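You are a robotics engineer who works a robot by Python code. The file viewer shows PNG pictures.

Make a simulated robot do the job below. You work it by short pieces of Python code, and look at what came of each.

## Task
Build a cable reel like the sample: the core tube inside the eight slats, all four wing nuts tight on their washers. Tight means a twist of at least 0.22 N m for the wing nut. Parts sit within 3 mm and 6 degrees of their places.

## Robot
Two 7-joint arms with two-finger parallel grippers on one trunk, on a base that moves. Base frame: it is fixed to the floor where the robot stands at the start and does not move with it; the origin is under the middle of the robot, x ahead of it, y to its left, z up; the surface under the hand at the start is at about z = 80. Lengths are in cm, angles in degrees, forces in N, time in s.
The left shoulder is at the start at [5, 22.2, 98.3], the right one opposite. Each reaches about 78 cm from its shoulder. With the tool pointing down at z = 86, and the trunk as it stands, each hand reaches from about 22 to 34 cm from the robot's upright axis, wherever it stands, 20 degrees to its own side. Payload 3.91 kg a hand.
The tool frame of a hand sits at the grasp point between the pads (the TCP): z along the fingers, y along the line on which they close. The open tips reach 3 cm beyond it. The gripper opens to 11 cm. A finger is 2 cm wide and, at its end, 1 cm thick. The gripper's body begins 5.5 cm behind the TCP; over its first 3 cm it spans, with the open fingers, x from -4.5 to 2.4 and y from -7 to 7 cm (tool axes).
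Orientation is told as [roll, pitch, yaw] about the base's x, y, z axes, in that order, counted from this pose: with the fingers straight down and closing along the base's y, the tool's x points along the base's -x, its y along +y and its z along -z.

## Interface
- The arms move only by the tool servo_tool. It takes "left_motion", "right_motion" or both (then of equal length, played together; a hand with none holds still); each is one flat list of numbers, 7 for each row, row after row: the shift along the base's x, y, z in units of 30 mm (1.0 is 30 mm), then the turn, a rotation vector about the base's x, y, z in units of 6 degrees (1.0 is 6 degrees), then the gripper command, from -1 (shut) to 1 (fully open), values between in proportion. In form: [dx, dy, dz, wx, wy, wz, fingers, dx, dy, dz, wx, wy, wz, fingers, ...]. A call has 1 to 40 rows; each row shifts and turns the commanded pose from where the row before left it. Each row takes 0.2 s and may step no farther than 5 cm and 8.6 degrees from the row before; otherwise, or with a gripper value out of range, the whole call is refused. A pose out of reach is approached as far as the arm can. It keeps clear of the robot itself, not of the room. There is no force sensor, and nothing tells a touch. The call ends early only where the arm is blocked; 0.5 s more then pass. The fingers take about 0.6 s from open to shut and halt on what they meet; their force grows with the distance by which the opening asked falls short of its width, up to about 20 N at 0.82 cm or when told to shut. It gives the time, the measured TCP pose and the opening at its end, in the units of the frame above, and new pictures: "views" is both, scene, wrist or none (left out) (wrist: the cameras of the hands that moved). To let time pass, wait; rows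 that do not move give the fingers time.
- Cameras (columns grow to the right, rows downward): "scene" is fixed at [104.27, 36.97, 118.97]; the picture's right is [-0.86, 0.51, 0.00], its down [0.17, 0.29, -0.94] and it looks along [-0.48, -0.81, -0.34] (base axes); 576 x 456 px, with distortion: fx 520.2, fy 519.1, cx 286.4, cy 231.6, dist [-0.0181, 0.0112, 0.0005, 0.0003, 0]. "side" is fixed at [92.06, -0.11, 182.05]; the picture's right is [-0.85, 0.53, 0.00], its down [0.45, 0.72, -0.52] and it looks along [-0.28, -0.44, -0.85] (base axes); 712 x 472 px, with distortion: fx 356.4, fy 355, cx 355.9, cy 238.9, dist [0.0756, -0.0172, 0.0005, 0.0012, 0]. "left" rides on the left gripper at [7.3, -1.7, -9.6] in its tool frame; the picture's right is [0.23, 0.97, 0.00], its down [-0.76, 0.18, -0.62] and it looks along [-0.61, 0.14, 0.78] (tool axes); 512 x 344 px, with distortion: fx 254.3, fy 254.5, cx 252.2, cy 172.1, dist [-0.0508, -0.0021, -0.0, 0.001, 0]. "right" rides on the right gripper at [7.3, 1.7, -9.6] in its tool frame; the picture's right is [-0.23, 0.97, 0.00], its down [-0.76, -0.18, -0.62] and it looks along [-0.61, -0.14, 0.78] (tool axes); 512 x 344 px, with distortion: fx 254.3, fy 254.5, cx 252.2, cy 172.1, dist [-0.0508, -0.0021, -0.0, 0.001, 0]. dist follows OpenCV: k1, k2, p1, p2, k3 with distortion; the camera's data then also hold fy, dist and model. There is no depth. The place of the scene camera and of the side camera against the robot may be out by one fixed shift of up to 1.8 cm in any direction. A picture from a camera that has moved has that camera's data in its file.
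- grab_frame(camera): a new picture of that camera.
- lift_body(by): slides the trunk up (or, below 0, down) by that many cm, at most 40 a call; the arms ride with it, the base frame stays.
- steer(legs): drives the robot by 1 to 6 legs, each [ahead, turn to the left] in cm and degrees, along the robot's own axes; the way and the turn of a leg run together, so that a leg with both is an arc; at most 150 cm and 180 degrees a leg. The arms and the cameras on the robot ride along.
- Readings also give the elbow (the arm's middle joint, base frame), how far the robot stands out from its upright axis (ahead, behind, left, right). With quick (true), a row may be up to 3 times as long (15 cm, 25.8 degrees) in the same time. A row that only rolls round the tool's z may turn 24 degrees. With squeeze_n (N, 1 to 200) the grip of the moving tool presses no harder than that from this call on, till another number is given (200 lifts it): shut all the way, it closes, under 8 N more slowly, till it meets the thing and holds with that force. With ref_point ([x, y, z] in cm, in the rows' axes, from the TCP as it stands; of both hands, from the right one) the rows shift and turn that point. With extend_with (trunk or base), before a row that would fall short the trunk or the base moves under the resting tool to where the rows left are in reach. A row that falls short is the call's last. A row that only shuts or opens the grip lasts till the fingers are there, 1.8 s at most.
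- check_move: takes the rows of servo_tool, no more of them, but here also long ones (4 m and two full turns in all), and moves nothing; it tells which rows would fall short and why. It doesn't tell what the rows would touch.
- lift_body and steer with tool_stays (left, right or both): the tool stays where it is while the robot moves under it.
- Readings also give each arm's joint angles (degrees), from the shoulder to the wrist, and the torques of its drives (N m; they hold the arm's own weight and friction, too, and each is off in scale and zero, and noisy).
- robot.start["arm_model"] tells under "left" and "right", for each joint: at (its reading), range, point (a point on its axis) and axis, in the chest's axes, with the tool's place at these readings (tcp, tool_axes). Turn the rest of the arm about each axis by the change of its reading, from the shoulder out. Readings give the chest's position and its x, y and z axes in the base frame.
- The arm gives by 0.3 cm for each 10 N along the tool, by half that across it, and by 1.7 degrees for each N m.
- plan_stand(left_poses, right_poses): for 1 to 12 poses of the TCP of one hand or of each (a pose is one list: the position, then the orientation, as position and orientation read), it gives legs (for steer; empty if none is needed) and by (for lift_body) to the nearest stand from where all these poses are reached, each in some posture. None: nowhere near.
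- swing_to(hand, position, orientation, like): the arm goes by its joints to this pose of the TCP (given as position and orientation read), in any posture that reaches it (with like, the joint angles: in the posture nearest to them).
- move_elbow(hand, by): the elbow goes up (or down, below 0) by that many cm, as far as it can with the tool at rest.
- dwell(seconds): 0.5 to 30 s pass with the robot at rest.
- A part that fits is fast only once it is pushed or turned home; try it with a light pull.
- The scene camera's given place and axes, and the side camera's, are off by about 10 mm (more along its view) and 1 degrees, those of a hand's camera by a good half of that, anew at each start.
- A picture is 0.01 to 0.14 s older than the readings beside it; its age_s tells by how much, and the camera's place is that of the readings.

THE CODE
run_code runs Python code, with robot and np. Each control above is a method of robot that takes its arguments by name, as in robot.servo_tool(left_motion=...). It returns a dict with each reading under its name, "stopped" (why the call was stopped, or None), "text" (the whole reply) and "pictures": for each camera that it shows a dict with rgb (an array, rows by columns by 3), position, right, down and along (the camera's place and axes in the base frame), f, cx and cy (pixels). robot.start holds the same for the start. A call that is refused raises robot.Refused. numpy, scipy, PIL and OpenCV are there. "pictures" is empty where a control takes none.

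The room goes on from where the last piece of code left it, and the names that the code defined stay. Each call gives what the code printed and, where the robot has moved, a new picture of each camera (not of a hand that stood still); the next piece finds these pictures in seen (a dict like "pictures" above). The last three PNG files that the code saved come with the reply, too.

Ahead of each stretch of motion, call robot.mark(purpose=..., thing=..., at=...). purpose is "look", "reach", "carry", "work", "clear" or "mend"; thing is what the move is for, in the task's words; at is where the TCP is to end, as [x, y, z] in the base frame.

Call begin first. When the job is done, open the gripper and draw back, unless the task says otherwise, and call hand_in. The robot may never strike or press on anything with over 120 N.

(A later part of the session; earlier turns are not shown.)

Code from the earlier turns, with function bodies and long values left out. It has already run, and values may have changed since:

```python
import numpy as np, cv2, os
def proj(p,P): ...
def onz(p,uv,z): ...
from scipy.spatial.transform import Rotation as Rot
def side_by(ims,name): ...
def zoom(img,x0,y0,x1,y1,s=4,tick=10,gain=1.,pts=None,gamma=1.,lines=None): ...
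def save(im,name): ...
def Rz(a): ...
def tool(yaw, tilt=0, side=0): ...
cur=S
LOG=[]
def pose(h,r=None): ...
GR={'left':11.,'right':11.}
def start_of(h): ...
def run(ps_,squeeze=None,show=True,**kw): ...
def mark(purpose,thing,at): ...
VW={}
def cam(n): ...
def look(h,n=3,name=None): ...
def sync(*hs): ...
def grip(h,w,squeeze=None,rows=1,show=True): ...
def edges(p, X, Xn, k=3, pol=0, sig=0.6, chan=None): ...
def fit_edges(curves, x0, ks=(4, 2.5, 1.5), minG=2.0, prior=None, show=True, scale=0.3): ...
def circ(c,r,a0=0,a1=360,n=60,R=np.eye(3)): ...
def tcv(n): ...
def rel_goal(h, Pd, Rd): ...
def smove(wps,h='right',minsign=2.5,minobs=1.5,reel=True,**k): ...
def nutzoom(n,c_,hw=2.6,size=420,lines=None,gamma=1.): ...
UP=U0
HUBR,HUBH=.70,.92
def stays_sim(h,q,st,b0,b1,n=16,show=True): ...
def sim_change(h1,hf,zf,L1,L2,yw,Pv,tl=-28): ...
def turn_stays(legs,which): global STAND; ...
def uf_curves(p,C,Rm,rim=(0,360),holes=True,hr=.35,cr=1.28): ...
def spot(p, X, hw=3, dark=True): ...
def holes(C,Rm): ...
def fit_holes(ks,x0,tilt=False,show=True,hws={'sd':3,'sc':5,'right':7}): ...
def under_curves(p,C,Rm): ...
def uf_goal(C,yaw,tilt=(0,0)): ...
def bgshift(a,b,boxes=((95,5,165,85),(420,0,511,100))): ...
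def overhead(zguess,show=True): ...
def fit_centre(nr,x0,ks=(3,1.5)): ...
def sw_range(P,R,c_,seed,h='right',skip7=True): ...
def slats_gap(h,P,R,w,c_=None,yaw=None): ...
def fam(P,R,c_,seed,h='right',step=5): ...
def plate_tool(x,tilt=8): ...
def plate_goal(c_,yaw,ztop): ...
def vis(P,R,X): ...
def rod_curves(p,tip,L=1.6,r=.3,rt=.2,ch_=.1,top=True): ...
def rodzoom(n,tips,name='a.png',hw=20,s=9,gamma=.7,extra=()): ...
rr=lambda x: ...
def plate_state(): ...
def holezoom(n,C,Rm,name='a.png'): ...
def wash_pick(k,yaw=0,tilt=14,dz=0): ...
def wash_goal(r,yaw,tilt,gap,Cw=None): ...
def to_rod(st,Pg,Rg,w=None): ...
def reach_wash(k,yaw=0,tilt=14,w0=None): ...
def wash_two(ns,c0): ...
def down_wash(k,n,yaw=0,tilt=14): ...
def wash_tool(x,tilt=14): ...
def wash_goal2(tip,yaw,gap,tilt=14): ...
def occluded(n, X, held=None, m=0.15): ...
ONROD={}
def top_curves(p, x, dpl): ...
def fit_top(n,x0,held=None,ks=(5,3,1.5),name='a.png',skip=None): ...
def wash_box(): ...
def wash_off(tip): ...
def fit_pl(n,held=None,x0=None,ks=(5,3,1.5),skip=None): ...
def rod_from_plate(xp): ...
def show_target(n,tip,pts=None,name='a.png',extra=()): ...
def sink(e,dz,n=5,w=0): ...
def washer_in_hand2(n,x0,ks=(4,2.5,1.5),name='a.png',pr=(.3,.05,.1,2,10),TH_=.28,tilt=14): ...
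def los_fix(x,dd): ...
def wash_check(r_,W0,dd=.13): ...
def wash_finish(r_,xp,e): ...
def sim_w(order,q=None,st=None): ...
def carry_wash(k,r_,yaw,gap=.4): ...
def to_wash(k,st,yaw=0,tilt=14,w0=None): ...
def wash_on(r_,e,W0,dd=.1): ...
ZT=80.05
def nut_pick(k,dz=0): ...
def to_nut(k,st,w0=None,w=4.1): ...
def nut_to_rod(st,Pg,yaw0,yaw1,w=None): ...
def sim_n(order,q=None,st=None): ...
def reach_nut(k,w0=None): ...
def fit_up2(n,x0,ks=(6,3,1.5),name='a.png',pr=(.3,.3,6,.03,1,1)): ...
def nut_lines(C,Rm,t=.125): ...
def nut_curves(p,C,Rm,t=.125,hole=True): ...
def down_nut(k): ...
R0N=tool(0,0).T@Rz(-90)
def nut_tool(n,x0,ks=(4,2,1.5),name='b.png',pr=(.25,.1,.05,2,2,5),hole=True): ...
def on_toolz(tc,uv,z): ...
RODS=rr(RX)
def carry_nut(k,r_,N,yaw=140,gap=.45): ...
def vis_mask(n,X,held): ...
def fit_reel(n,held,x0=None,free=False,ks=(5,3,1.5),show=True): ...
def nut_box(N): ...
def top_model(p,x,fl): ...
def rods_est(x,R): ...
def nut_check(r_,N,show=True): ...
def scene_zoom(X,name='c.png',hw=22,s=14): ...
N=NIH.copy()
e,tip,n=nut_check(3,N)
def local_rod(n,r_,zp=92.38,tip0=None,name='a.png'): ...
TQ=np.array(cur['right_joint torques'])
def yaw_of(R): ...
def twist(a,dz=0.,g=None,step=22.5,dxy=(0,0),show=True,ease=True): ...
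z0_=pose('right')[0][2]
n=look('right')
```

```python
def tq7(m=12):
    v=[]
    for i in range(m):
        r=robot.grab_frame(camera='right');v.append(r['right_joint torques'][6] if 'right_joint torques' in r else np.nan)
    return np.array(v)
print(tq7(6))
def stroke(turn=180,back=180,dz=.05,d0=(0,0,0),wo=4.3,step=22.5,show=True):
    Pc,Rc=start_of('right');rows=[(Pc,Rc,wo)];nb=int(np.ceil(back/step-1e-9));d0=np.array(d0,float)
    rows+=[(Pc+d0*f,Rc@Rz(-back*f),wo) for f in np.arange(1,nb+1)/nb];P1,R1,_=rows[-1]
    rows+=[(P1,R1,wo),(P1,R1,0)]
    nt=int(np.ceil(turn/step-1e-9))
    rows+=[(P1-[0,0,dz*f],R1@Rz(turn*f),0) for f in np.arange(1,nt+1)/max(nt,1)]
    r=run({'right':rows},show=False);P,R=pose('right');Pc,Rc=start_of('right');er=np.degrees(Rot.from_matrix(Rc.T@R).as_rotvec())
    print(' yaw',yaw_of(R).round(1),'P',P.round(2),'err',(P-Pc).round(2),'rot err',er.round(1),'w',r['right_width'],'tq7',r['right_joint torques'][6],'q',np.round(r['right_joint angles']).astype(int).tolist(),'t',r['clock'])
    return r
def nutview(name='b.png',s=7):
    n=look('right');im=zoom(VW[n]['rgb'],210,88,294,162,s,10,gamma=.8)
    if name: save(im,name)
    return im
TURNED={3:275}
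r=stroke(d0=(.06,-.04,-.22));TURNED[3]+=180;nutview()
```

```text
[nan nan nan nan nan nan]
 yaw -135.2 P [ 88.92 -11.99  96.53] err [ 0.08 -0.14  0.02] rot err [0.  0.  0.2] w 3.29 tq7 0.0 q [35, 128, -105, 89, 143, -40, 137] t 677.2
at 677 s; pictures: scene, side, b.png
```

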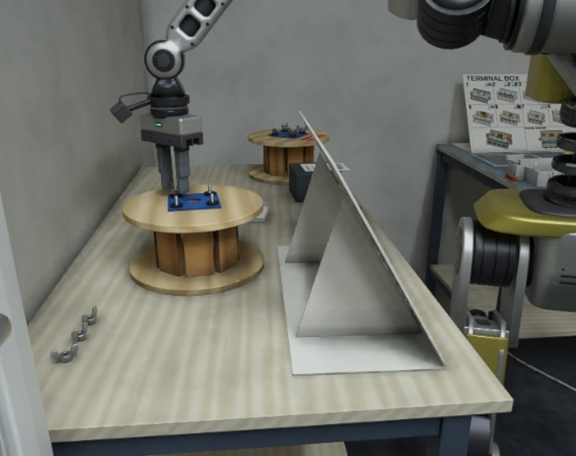

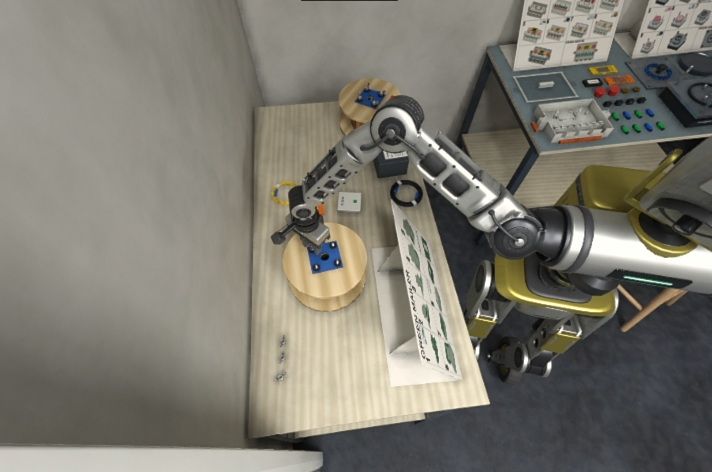

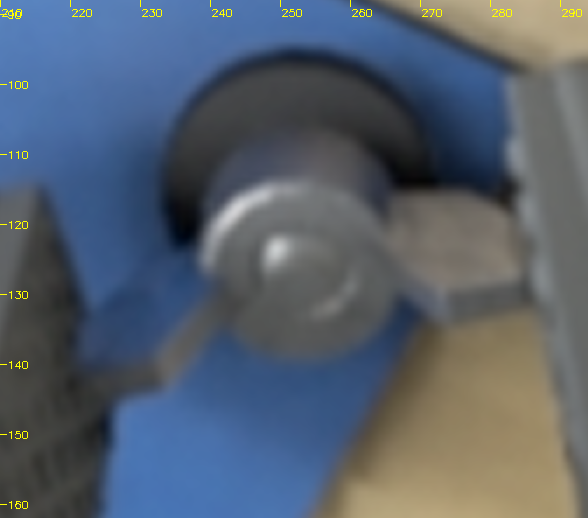

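```python
def nut_gap(n,show=False):
    # height of the hub over the washer, from the washer's near rim and the hub's far rim
    tc=tcv(n);v=VW[n];zp=v['P'][2]-92.38
    f=lambda x:[(tc,*circ([x[0],x[1],zp],1.11,-55,60,24)),(tc,*circ([x[0],x[1],zp-.28-x[2]-HUBH],HUBR,145,235,16))]
    best=None
    for g0 in(.1,.3,.5):
        x=fit_edges(f,[0,0,g0],(2.5,1.5,1.),prior=lambda y:(y-[0,0,g0])/[.3,.2,1],show=False)
        sc=sum(np.sum(e_[3]*(np.abs(e_[2])<.5)) for e_ in [edges(*c_,1.) for c_ in f(x)])
        if best is None or sc>best[0]: best=(sc,x)
    x=best[1]
    if show: save(zoom(tc['rgb'],210,88,294,162,8,10,gamma=.8,lines=[proj(tc,c_[1]) for c_ in f(x)]),'c.png')
    return x.round(3)
ks_=[k for k in VW if k.startswith('R')][-6:]
for k in ks_: print(k,yaw_of(VW[k]['R']).round(),VW[k]['P'].round(2),nut_gap(k))
ims=[]
for i in range(2):
    r=stroke(d0=(0.02,-.03,0) if i==0 else (0,0,0));TURNED[3]+=180;ims.append(nutview(None));k=[k for k in VW if k.startswith('R')][-1];print(TURNED[3],nut_gap(k,True))
    if r['right_joint torques'][6]>.2 or r['right_width']<3.2: break
side_by(ims,'b.png')
```

```text
R283 140.0 [ 88.8  -11.9   97.21] [-0.035 -0.022  0.339]
R284 140.0 [ 88.84 -11.94  96.6 ] [-0.042 -0.054  0.351]
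R286 50.0 [ 88.9  -11.89  96.59] [-0.087 -0.064  0.308]
R288 -135.0 [ 88.89 -11.96  96.54] [ 0.01  -0.045  0.466]
R290 -135.0 [ 88.81 -11.89  96.67] [-0.026 -0.055  0.519]
R291 -135.0 [ 88.92 -11.99  96.53] [-0.067 -0.038  0.43 ]
 yaw -135.1 P [ 88.85 -11.94  96.33] err [-0.02 -0.05 -0.13] rot err [ 0.1 -0.2  0.1] w 3.29 tq7 0.02 q [36, 128, -105, 89, 142, -40, 138] t 682.2
635 [-0.012 -0.039  0.391]
 yaw -135.1 P [ 88.92 -11.96  96.3 ] err [ 0.06 -0.07 -0.11] rot err [-0.  -0.2  0.1] w 3.29 tq7 0.11 q [37, 128, -106, 89, 140, -41, 139] t 687.4
815 [-0.038 -0.041  0.334]
at 687 s; pictures: scene, side, c.png, b.png
```

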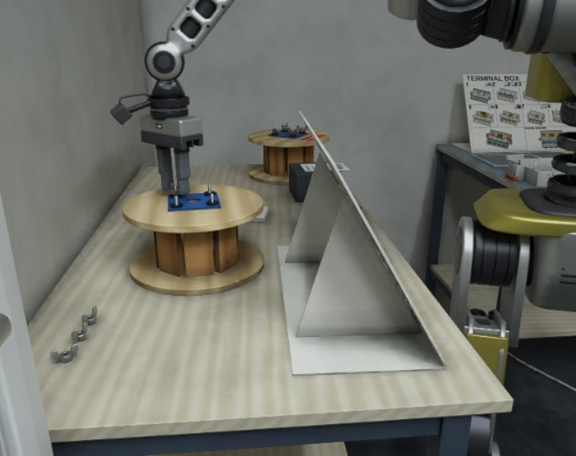

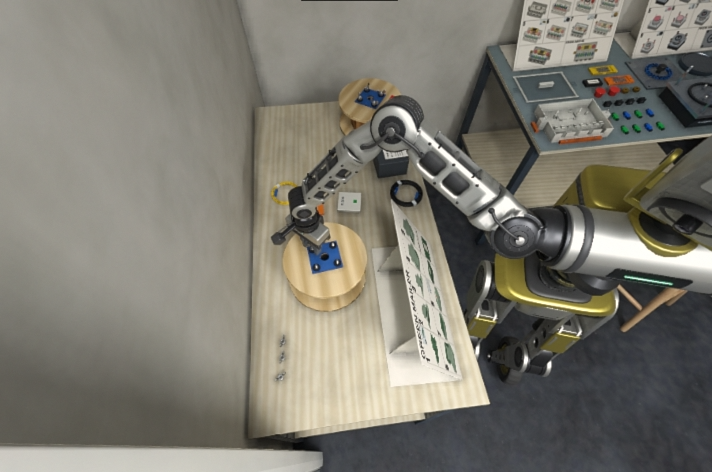

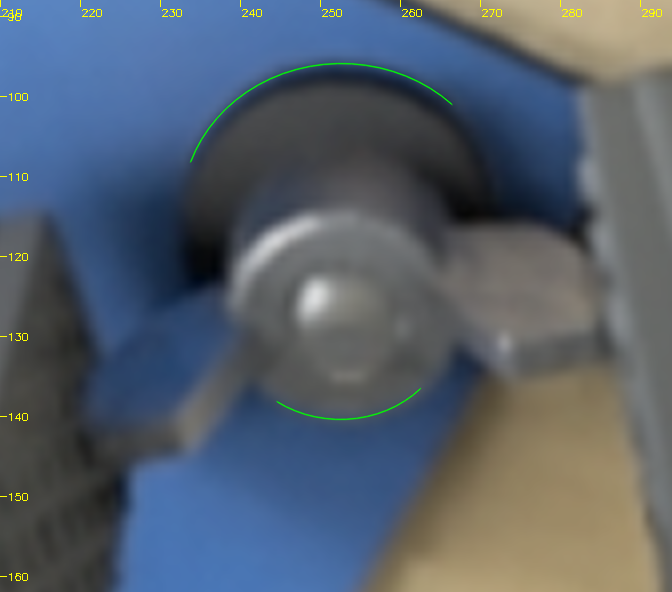

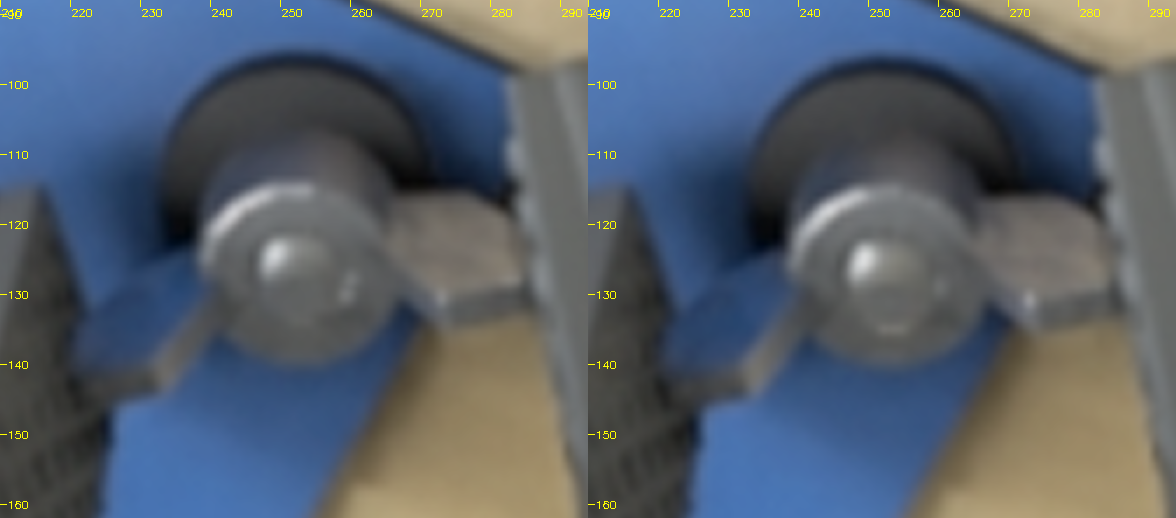

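```python
def lastR(): return [k for k in VW if k.startswith('R')][-1]
def resist(r): return r['right_joint torques'][6]>.17 or r['right_width']<3.22
ims=[];hit=False
for i in range(2):
    r=stroke();TURNED[3]+=180;ims.append(nutview(None));print(TURNED[3],nut_gap(lastR()))
    if resist(r): hit=True;break
if not hit:
    r=stroke(turn=60,dz=.017,step=22.5);TURNED[3]+=60
    for j in range(2):
        if resist(r): break
        r=twist(60,.017);TURNED[3]+=60
    ims.append(nutview(None));print(TURNED[3],nut_gap(lastR()))
side_by(ims[-2:],'b.png')
```

```text
yaw -135.2 P [ 88.86 -11.93  96.21] err [-0.   -0.04 -0.14] rot err [-0.1 -0.3  0.2] w 3.29 tq7 0.06 q [37, 128, -106, 89, 140, -41, 140] t 692.3
995 [-0.005 -0.04   0.267]
 yaw -135.1 P [ 88.88 -11.89  96.1 ] err [ 0.02 -0.   -0.21] rot err [ 0.  -0.2  0.1] w 3.29 tq7 0.0 q [39, 128, -106, 89, 138, -41, 140] t 697.5
1175 [-0.019 -0.041  0.236]
 yaw -15.2 P [ 88.92 -11.99  96.08] err [ 0.06 -0.11 -0.21] rot err [-0.1 -0.5  0.2] w 3.29 tq7 0.1 q [62, 132, -107, 89, 114, -54, 33] t 701.6
 yaw -75.0 P [ 88.87 -11.97  96.05] err [ 0.   -0.09 -0.22] rot err [ 0.1 -0.4  0. ] w 3.29 tq [-4.52, 9.43, 3.15, -0.88, 0.16, 0.35, 0.09] q [52, 130, -107, 89, 124, -48, 89] t 702.7
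 yaw -135.1 P [ 88.81 -11.94  95.98] err [-0.05 -0.06 -0.27] rot err [ 0.2 -0.2  0.1] w 3.29 tq [-4.63, 10.54, 2.16, -1.4, -0.01, 0.38, 0.07] q [40, 128, -106, 89, 138, -42, 141] t 703.7
1355 [ 0.042 -0.038  0.153]
at 704 s; pictures: scene, side, b.png
```

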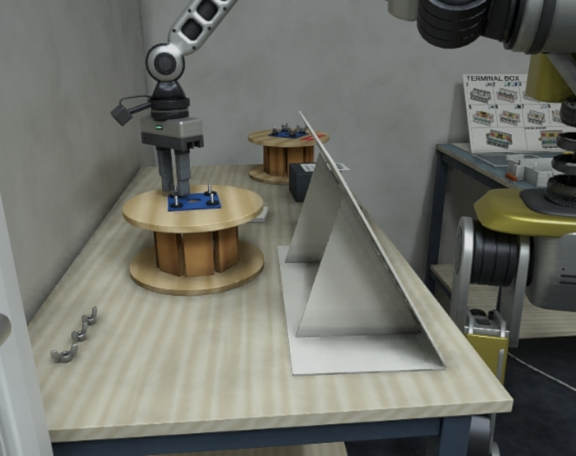

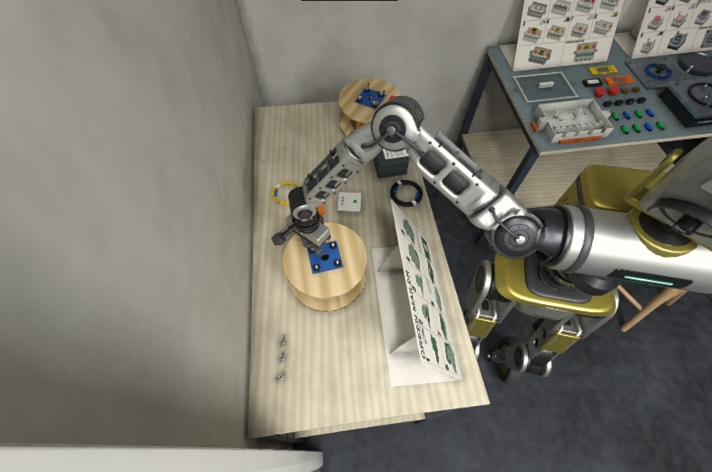

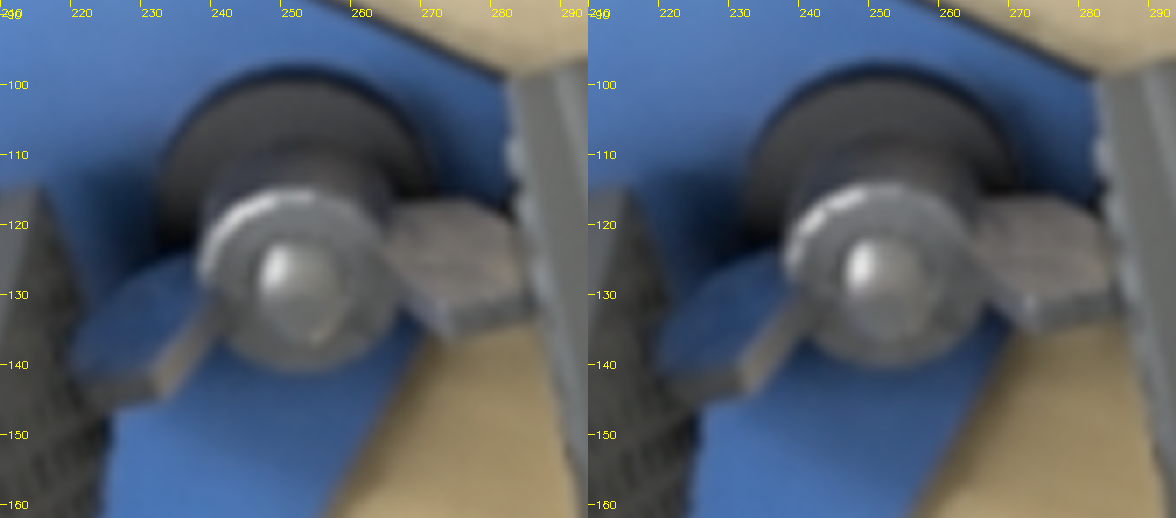

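```python
def fine_stroke(r_,d0=(0,0,0),seg_=60):
    r=stroke(turn=seg_,dz=.01,d0=d0);TURNED[r_]+=seg_;left=180-seg_
    while left>0 and not resist(r):
        r=twist(seg_,.01);TURNED[r_]+=seg_;left-=seg_
    return resist(r),left
ims=[]
for i in range(2):
    hit,left=fine_stroke(3,d0=(0,0,.12 if i==0 else .04));ims.append(nutview(None));print(TURNED[3],hit,left,nut_gap(lastR()))
    if hit: break
side_by(ims[-2:],'b.png')
```

```text
yaw -15.0 P [ 88.9  -11.97  96.08] err [ 0.04 -0.08 -0.29] rot err [-0.2 -0.4 -0. ] w 3.29 tq7 0.14 q [62, 133, -107, 89, 114, -54, 33] t 707.6
 yaw -75.0 P [ 88.84 -11.94  96.09] err [-0.02 -0.06 -0.27] rot err [-0.1 -0.1  0. ] w 3.01 tq [-5.91, 10.28, 2.51, -1.24, -0.1, -0.11, -0.02] q [52, 130, -107, 89, 123, -48, 89] t 709.4
1475 True 60 [-0.065  0.009  0.105]
at 709 s; pictures: scene, right, side, b.png
```

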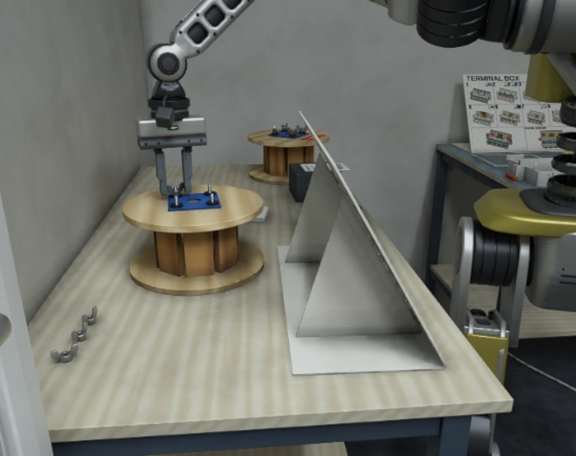

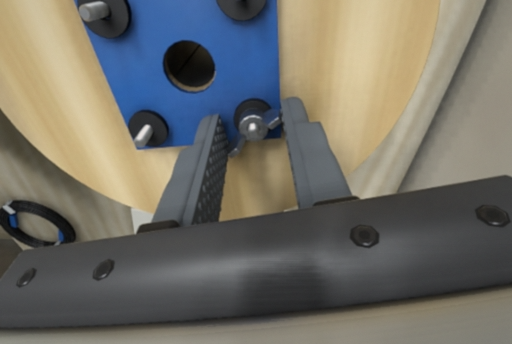

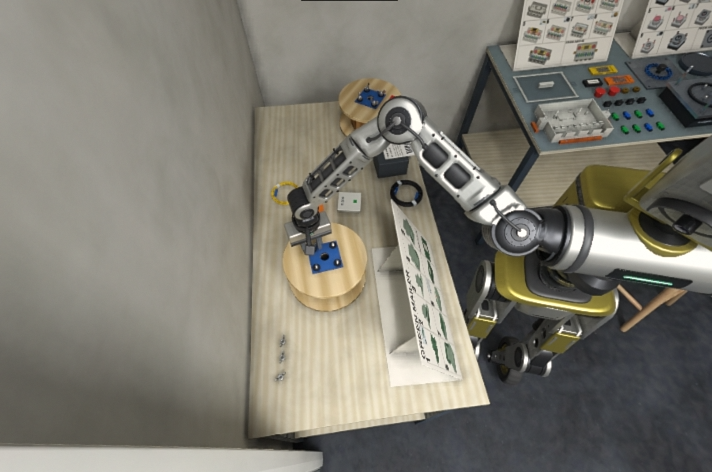

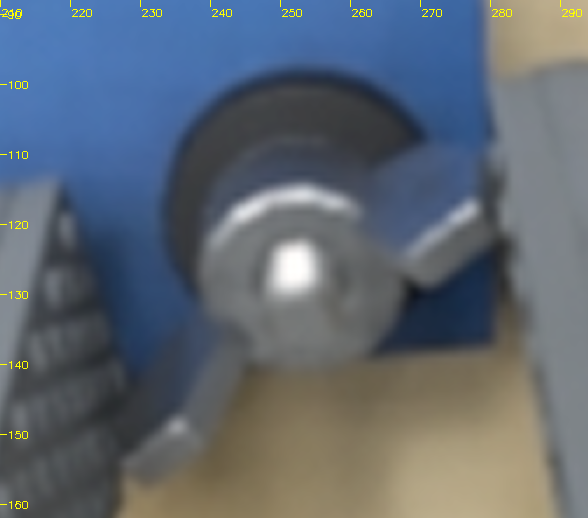

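```python
n=lastR();tc=tcv(n);zb=VW[n]['P'][2]-92.66
a=on_toolz(tc,(232.5,152.8),zb-1.98);b=on_toolz(tc,(274,122.8),zb-1.98);print(a.round(2),b.round(2),'mid',((a+b)/2).round(2),'angle',np.degrees(np.arctan2((b-a)[0],(b-a)[1])).round(1))
ang=np.degrees(np.arctan2((b-a)[0],(b-a)[1]))
Nn=nut_tool(n,[(a+b)[0]/2,0,zb,0,0,ang],ks=(1.5,1.),pr=(.2,.1,.005,.3,.3,5),hole=False)
x,pts=fit_reel(n,nut_box(Nn),free=True)
```

```text
[-0.64 -1.2   1.45] [0.53 1.12 1.45] mid [-0.05 -0.04  1.45] angle 26.7
  fit [-0.033 -0.063  3.426 -1.825 -3.648 25.529] n 56 med px 0.17
  fit [85.604 -9.473 92.327  6.933 -0.004  0.033 -0.3   11.882] n 66 med px 0.1
at 709 s; pictures: b.png
```

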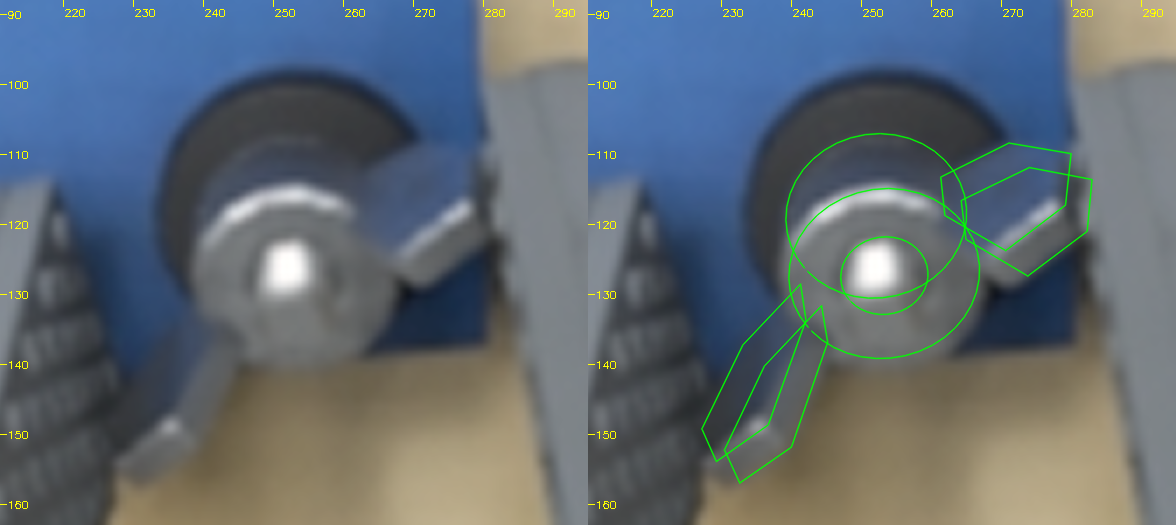

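```python
TURNED[3]-=26.5
r=stroke(turn=0,back=46.5,dz=0,step=23.5)
r=twist(10);im1=nutview(None)
r=twist(10);im2=nutview(None);side_by([im1,im2],'b.png')
```

```text
yaw -28.3 P [ 88.83 -11.98  96.16] err [-0.04 -0.1  -0.2 ] rot err [-0.1 -0.2 -0.2] w 3.12 tq7 0.02 q [60, 132, -107, 89, 115, -53, 46] t 711.7
 yaw -38.0 P [ 88.81 -11.99  96.14] err [-0.06 -0.1  -0.21] rot err [-0.2 -0.2 -0.5] w 3.12 tq [-5.69, 6.74, 2.79, -0.54, 0.34, 0.18, 0.33] q [59, 132, -107, 89, 117, -52, 55] t 712.3
 yaw -48.1 P [ 88.84 -12.    96.16] err [-0.02 -0.11 -0.2 ] rot err [-0.1 -0.4 -0.4] w 3.12 tq [-5.6, 7.22, 2.49, -0.63, 0.43, 0.09, 0.37] q [57, 132, -107, 89, 118, -51, 64] t 713.1
at 713 s; pictures: scene, right, side, b.png
```

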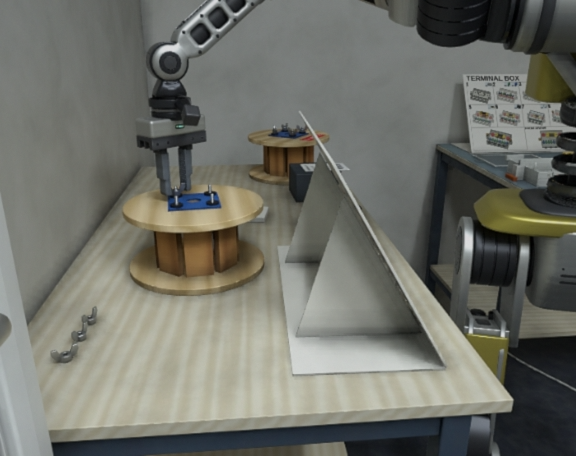

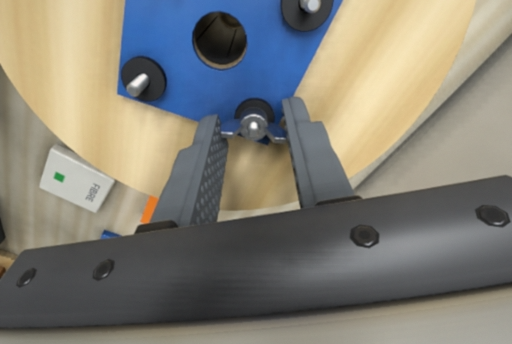

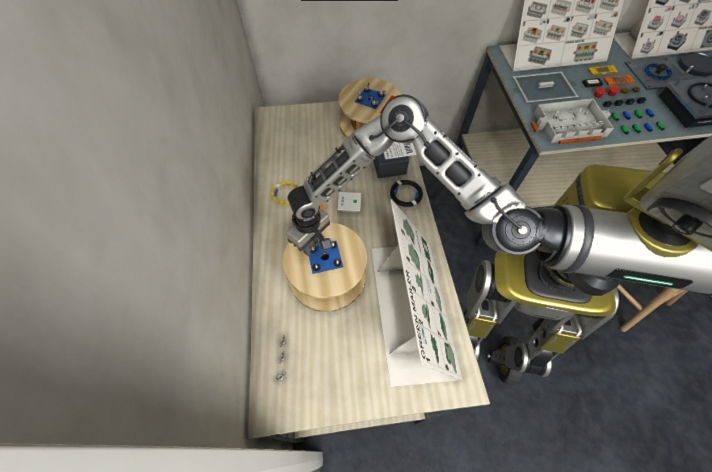

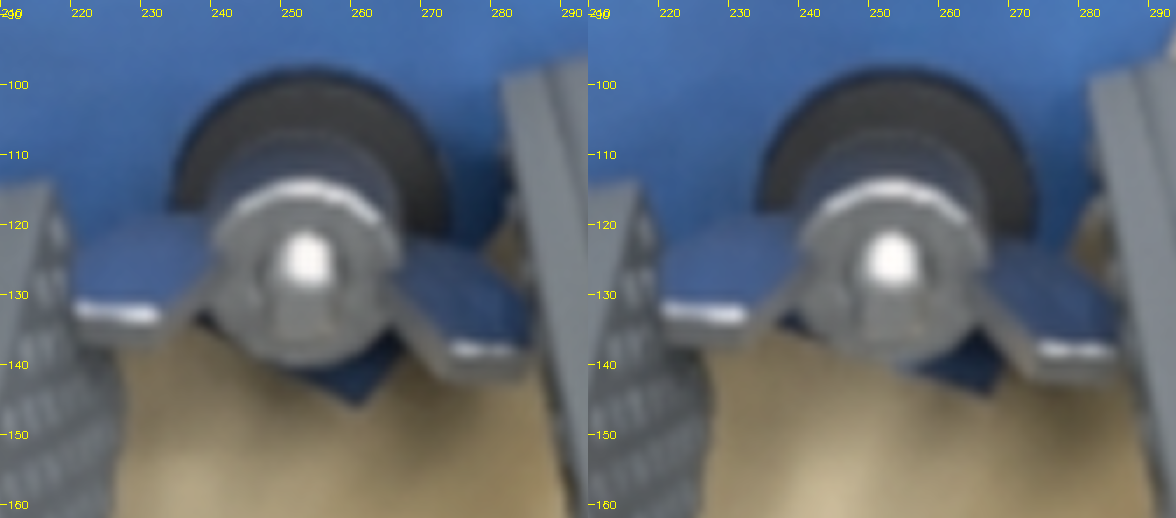

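```python
TURNED[3]+=20
r=twist(15);TURNED[3]+=15;im1=nutview(None)
if r['right_joint torques'][6]<.44 and r['right_width']<3.2:
    r=twist(10);TURNED[3]+=10
im2=nutview(None);side_by([im1,im2],'b.png');x,pts=fit_reel(lastR(),nut_box(Nn),free=True)
```

```text
yaw -63.2 P [ 88.83 -11.95  96.05] err [-0.04 -0.06 -0.3 ] rot err [-0.2 -0.3 -0.3] w 3.23 tq [-5.44, 8.53, 2.78, -0.42, 0.28, 0.07, 0.28] q [54, 131, -107, 89, 121, -49, 78] t 713.6
  fit [85.664 -9.5   92.232  6.728 -0.049  0.09  -0.3   11.872] n 71 med px 0.11
at 714 s; pictures: scene, right, side, b.png
```

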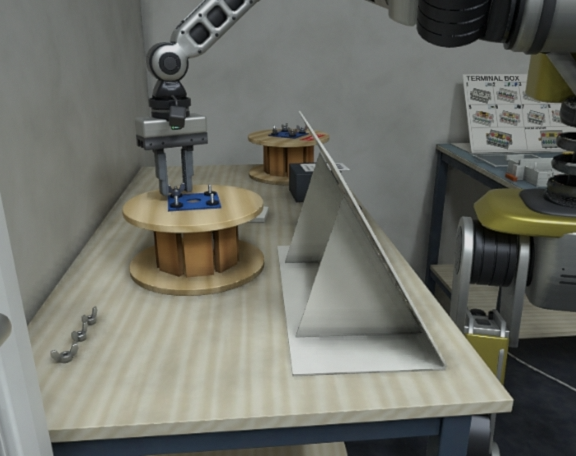

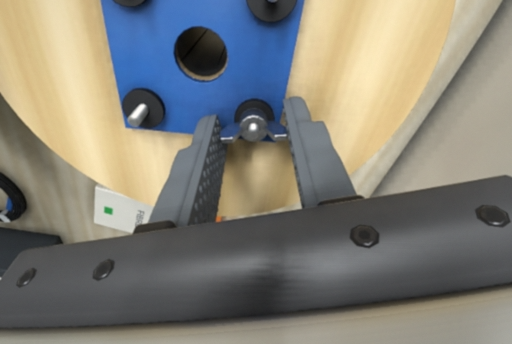

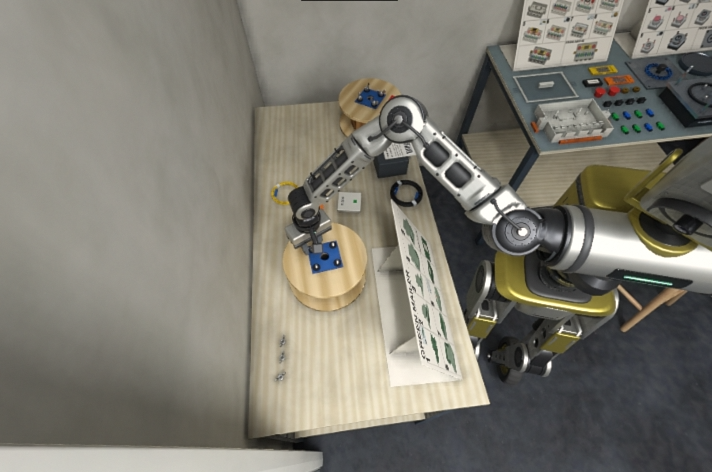

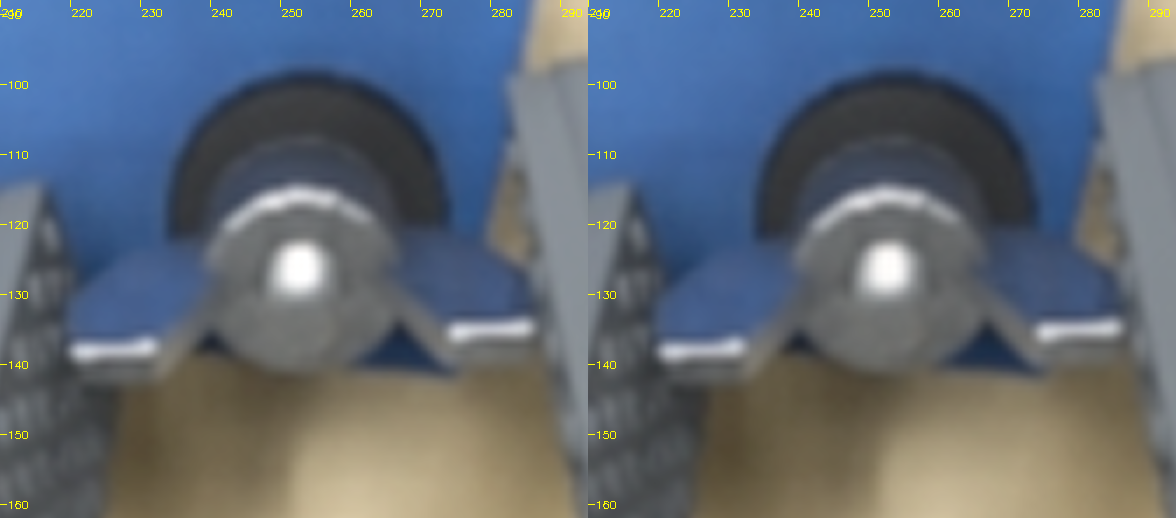

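```python
TURNED[3]-=9
r=stroke(turn=0,back=58,dz=0,d0=(0,0,-.15),step=20);im0=nutview(None)
r=twist(18);im1=nutview(None);side_by([im0,im1],'b.png')
```

```text
yaw -5.5 P [ 88.86 -11.97  95.96] err [-0.   -0.08 -0.25] rot err [ 0.2 -0.2 -0. ] w 1.32 tq7 -0.06 q [64, 133, -108, 89, 112, -55, 24] t 715.8
 yaw -22.6 P [ 88.83 -11.93  95.92] err [-0.03 -0.05 -0.29] rot err [ 0.1 -0.  -0.9] w 1.37 tq [-5.67, 6.48, 3.67, -0.83, 0.52, 0.05, 0.47] q [62, 132, -108, 89, 114, -53, 40] t 716.4
at 716 s; pictures: scene, right, side, b.png
```

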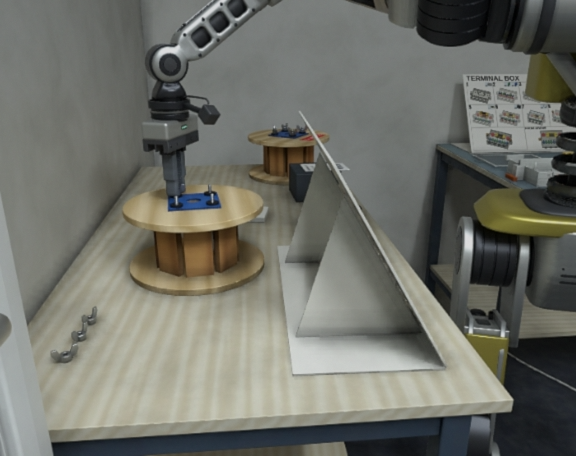

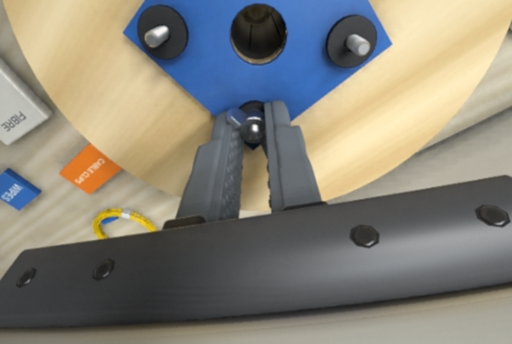

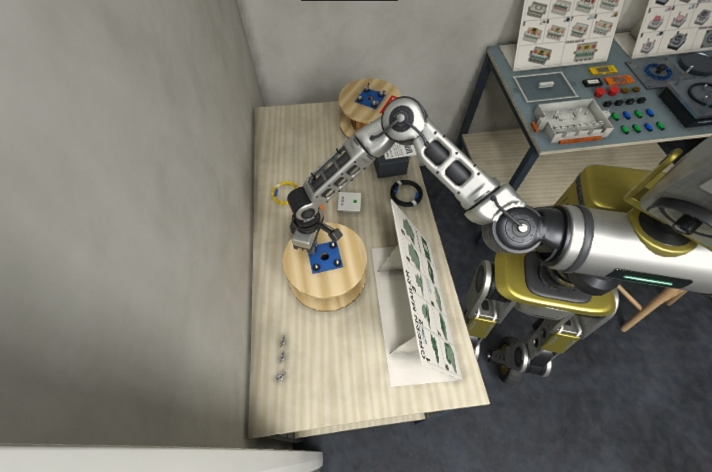

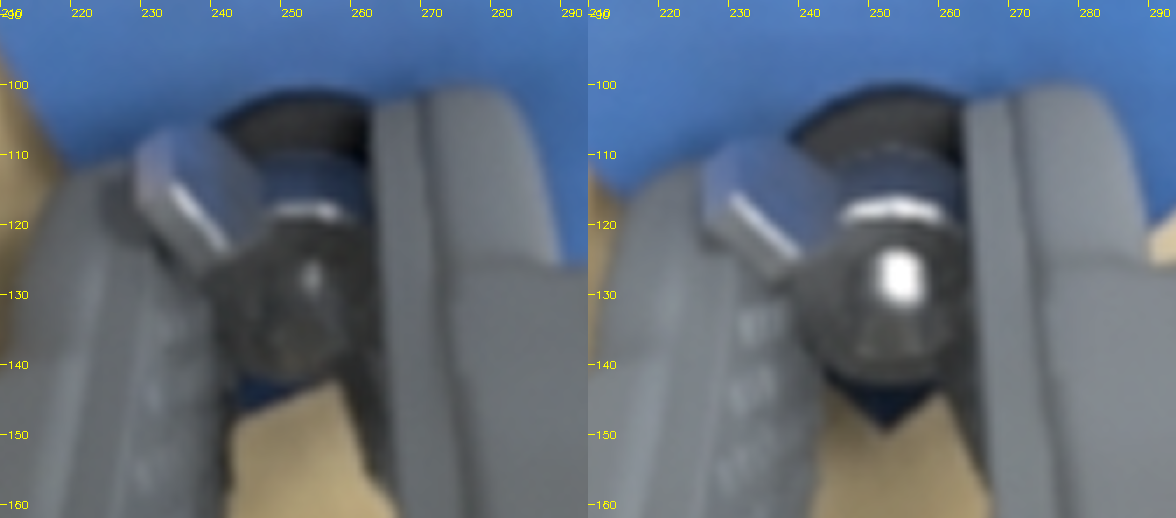

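```python
TIGHT={3:.47};ONROD[3]='nut';TOPZ=94.75
mark('clear','wing nut',pose('right')[0]+[0,0,3]);grip('right',4.1);sync('right')
sim_n([('N2',1,140)])
n,x=reach_nut('N2')
```

```text
grip right 4.1 t 717.0 err [-0.02 -0.09 -0.27]
N2 16 arm-sign 6.1 err 0.02 {'sign': 12.6, 'wall': 2.5} reel 0.0 zmin 82.8 q [45, 71, -68, 39, 98, -67, 95] sw 16 maxstep 9.0
down 3 arm-sign 4.9 err 0.02 {'sign': 28.4, 'wall': 2.5} reel 13.18 zmin 80.5 q [44, 67, -68, 33, 99, -65, 92] sw 16 maxstep 3.0
   gaps {}
rod1 32 arm-sign 5.2 err 0.02 {'sign': 9.8, 'wall': 2.6} reel 0.5 zmin 81.0 q [64, 142, -102, 111, 101, -57, -104] sw 33 maxstep 9.0
turn 35 arm-sign 10.4 err 0.02 {'sign': 4.7, 'wall': 19.0} reel 0.0 zmin 93.2 q [20, 133, -98, 110, 145, -25, 129] sw 76 maxstep 8.0
 guard 16 rows; arm-sign 6.1 err 0.02 {'sign': 12.6, 'wall': 2.5} zmin 82.8 q [45, 71, -68, 39, 98, -67, 95] sw 16 q6min 54.0
  r at [100.35  19.07  85.75] err [-0.05  0.12 -0.  ] [-0.1 -0.2  0.2] w 4.1 q [43.8, 71.3, -64.8, 39.3, 96.3, -67.3, 95.5] el [ 77.3   4.9 115.4]
  t 720.6 rows 16 chest z 123.18
  fit [100.471  19.096 -59.01    0.364   8.407  -0.104] n 81 med px 0.28
R304 [100.47  19.1  -59.01   0.36   8.41  -0.1 ] was [100.4   18.95 -60.  ]
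at 721 s; pictures: scene, right, side, a.png
```

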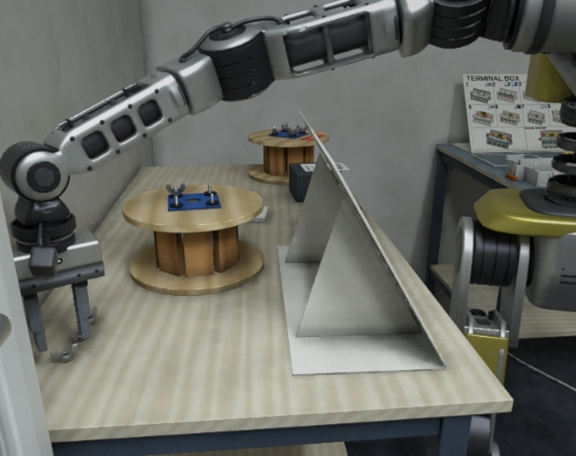

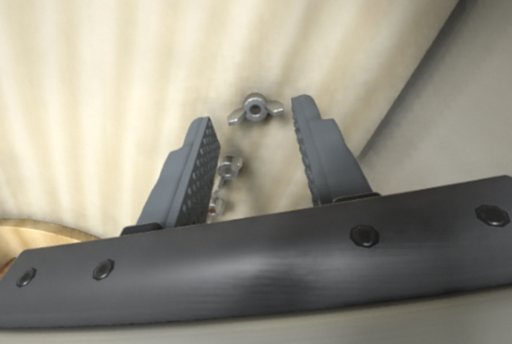

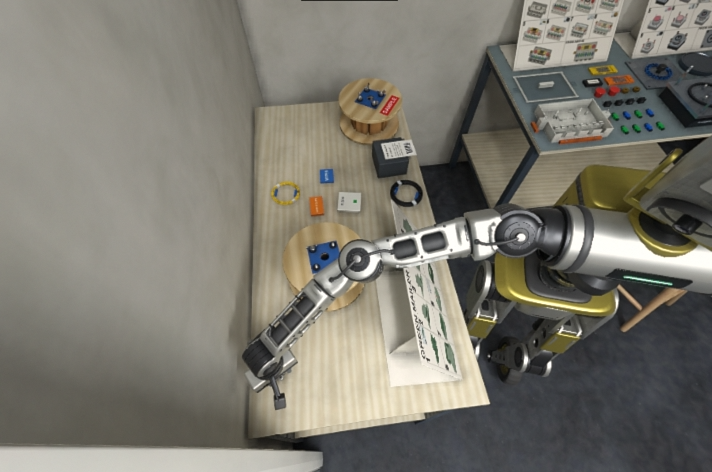

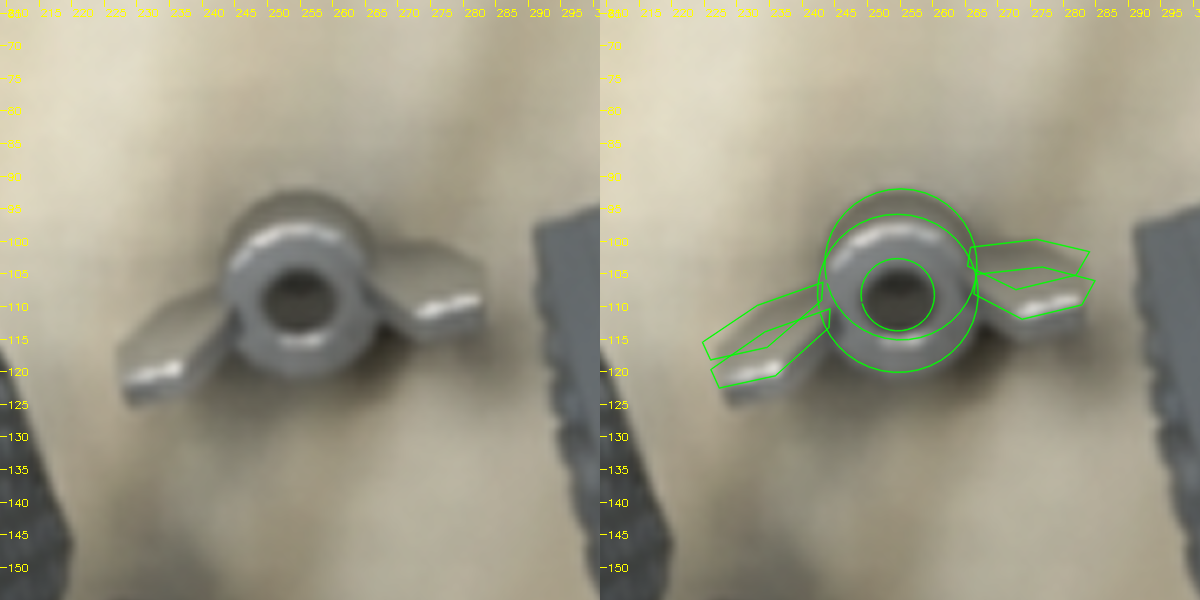

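```python
def hole_guess(n,C,Rm,hw=7):
    p=cam(n);uv=spot(p,C+Rm[:,2]*(HUBH-.1),hw,True);return onz(p,[uv],C[2]+HUBH-.05)[0]
def fit_up3(n,x0,name='a.png',ks=(1.6,1.1)):
    p=cam(n);f=lambda x:(np.r_[x[:2],ZT],Rz(x[2]-90));g=hole_guess(n,*f(x0));x0=np.r_[g[:2],x0[2]]
    x=fit_edges(lambda x:nut_curves(p,*f(x)),x0,ks);C,Rm=f(x)
    save(np.hstack([nutzoom(n,C+Rm[:,2],size=520,lines=l) for l in(None,nut_lines(C,Rm))]),name);print('  hole guess',g.round(2));return x
def down_nut(k):
    Pd,Rd=nut_pick(k);Pg,Rg=rel_goal('right',Pd,Rd);Pc,Rc=start_of('right');Pg=Pd+(Pg-Pd)*.5
    smove([(np.r_[Pg[:2],Pc[2]-.4],Rg,WO,.25),(Pg,Rg,WO,.25)],minobs=.8)
    n=look('right');x=fit_up3(n,UP[k],name='b.png');P,R=pose('right');print(' nut in tool',(R.T@(np.r_[x[:2],ZT]-P)).round(2));return n,x
WO=4.1
x=fit_up3(n,np.r_[x[:2],-60]);print(x)
assert np.linalg.norm(x[:2]-UP['N2'][:2])<.4 and abs(x[2]+60)<5
UP['N2']=x.copy();n,x=down_nut('N2')
```

```text
fit [100.478  18.998 -58.573] n 78 med px 0.33
  hole guess [100.48  19.    80.92]
[100.47828083  18.99771272 -58.57251067]
 guard 5 rows; arm-sign 4.7 err 0.01 {'sign': 28.4, 'wall': 2.4, 'reel': 13.18} zmin 80.5 q [43, 67, -65, 32, 97, -66, 90] sw 14 q6min 66.0
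  r at [100.48  19.01  83.58] err [-0.02  0.07  0.03] [-0.1 -0.4 -0.1] w 4.1 q [43.1, 67.1, -64.3, 32.6, 96.6, -65.9, 91.2] el [ 77.1   6.4 114.1]
  t 721.8 rows 5 chest z 123.18
  fit [100.48   19.016 -59.894] n 71 med px 0.35
  hole guess [100.47  19.02  80.92]
 nut in tool [ 0.02 -0.    3.53]
at 722 s; pictures: scene, right, side, a.png, b.png
```

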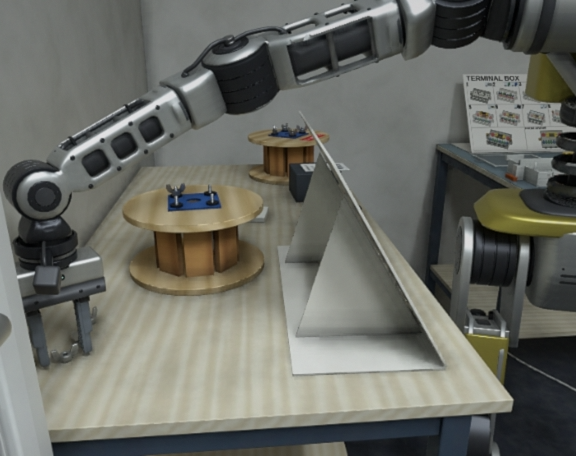

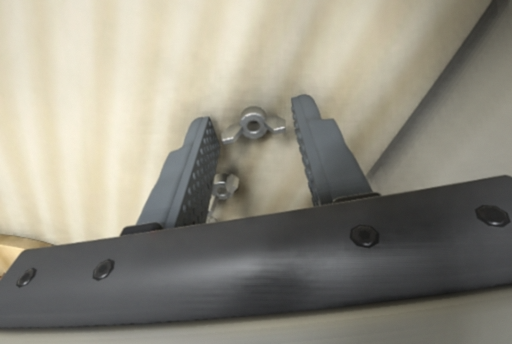

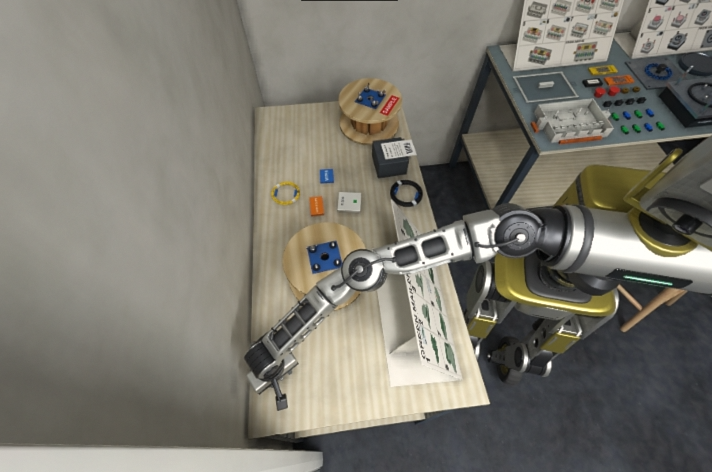

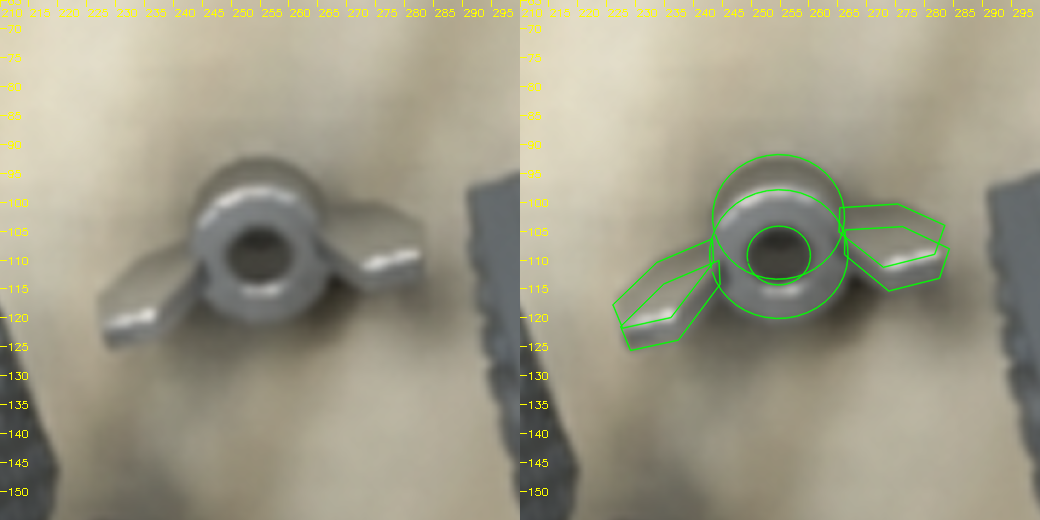

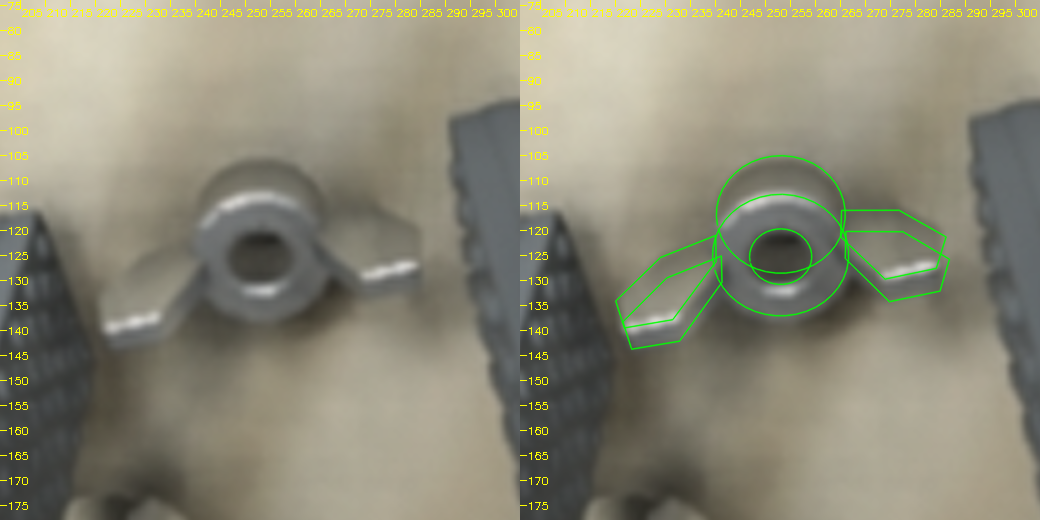

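```python
def grip_nut():
    w=grip('right',0);assert 3.15<w<3.4
    n=look('right');P,R=pose('right');g=hole_guess(n,np.r_[P[:2],ZT],R@R0N);Nt=R.T@(np.r_[g[:2],ZT]-P);print('  nut in tool',Nt.round(3));return np.r_[Nt,0,0,0]
def washer_rod(n,tip0,zp=92.38,name='a.png',N=None):
    p=cam(n);az=np.degrees(np.arctan2(*(p['position']-tip0)[:2][::-1]));best=None;R=VW[n]['R']
    def cv_(y): return [(p,*circ(np.r_[y,zp],1.11,az-50,az+55,14)),(p,*circ(np.r_[y,zp+.28],1.11,az+75,az+120,7)),(p,*circ(np.r_[y,zp+.28],1.11,az-115,az-70,7)),(p,*circ(np.r_[y,zp+.28],1.11,az-50,az+55,14))]
    for dx in np.arange(-.3,.31,.1):
        for dy in np.arange(-.2,.21,.1):
            y=tip0[:2]+(R@[dx,dy,0])[:2];sc=sum(np.sum(np.sqrt(e_[3])*(np.abs(e_[2])<.8)) for e_ in [edges(*c_,1.2) for c_ in cv_(y)])
            if best is None or sc>best[0]: best=(sc,y)
    y=fit_edges(cv_,best[1],(1.2,1.),show=False);tip=np.r_[y,zp+1.82]
    L=[c_[1] for c_ in cv_(y)]+[circ(np.r_[y,zp+.28],.35,0,372,31)[0]]
    if N is not None: L+=[circ(VW[n]['P']+R@N[:3],HUBR,0,372,31)[0],circ(VW[n]['P']+R@N[:3]+[0,0,HUBH],.32,0,372,31)[0]]
    save(np.hstack([zoom(p['rgb'],215,68,290,148,8,10,gamma=.7,lines=l) for l in(None,[proj(p,l_) for l_ in L])]),name);return tip
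def nut_check(r_,N):
    n=look('right');x,pts=fit_reel(n,nut_box(N),free=True,show=False);P,R=pose('right');t1=rr(rod_from_plate(x))[r_]
    t2=washer_rod(n,t1,x[2],N=N);nb=P+R@N[:3];print(' ',n,'plate',x[:4].round(2),'nut-tip by plate',(nb-t1).round(2),'by washer',(nb-t2).round(2));return nb-t1,nb-t2
def carry_nut(k,r_,N,yaw=140,gap=.4):
    R1=tool(yaw,0);Pg=RODS[r_]+[-.16,.17,gap]-R1@N[:3];mark('carry','wing nut',Pg-[0,0,gap+1.1]);y0=UP.pop(k)[2]
    smove(nut_to_rod(start_of('right'),Pg,y0,yaw),minobs=.4,v=3.2,w=8.3)
    return nut_check(r_,N)
N=grip_nut();e1,e2=carry_nut('N2',1,N)
```

```text
grip right 3.25 t 722.4 err [-0.02  0.07  0.04]
  nut in tool [ 0.047 -0.006  3.538]
 guard 31 rows; arm-sign 4.9 err 0.01 {'sign': 9.6, 'wall': 2.5, 'reel': 0.54} zmin 81.0 q [62, 141, -102, 112, 102, -56, -104] sw 35 q6min 56.0
  r at [82.16 -6.54 98.15] err [-0.    0.09  0.01] [0.4 0.3 0.1] w 3.25 q [64.2, 141.5, -102.0, 111.3, 101.1, -57.0, -103.8] el [ 61.3 -19.6 132.4]
  t 729.0 rows 31 chest z 123.27
  R307 plate [85.57 -9.31 92.28  6.78] nut-tip by plate [-0.01  0.16  0.52] by washer [0.02 0.16 0.52]
at 729 s; pictures: scene, right, side, a.png
```

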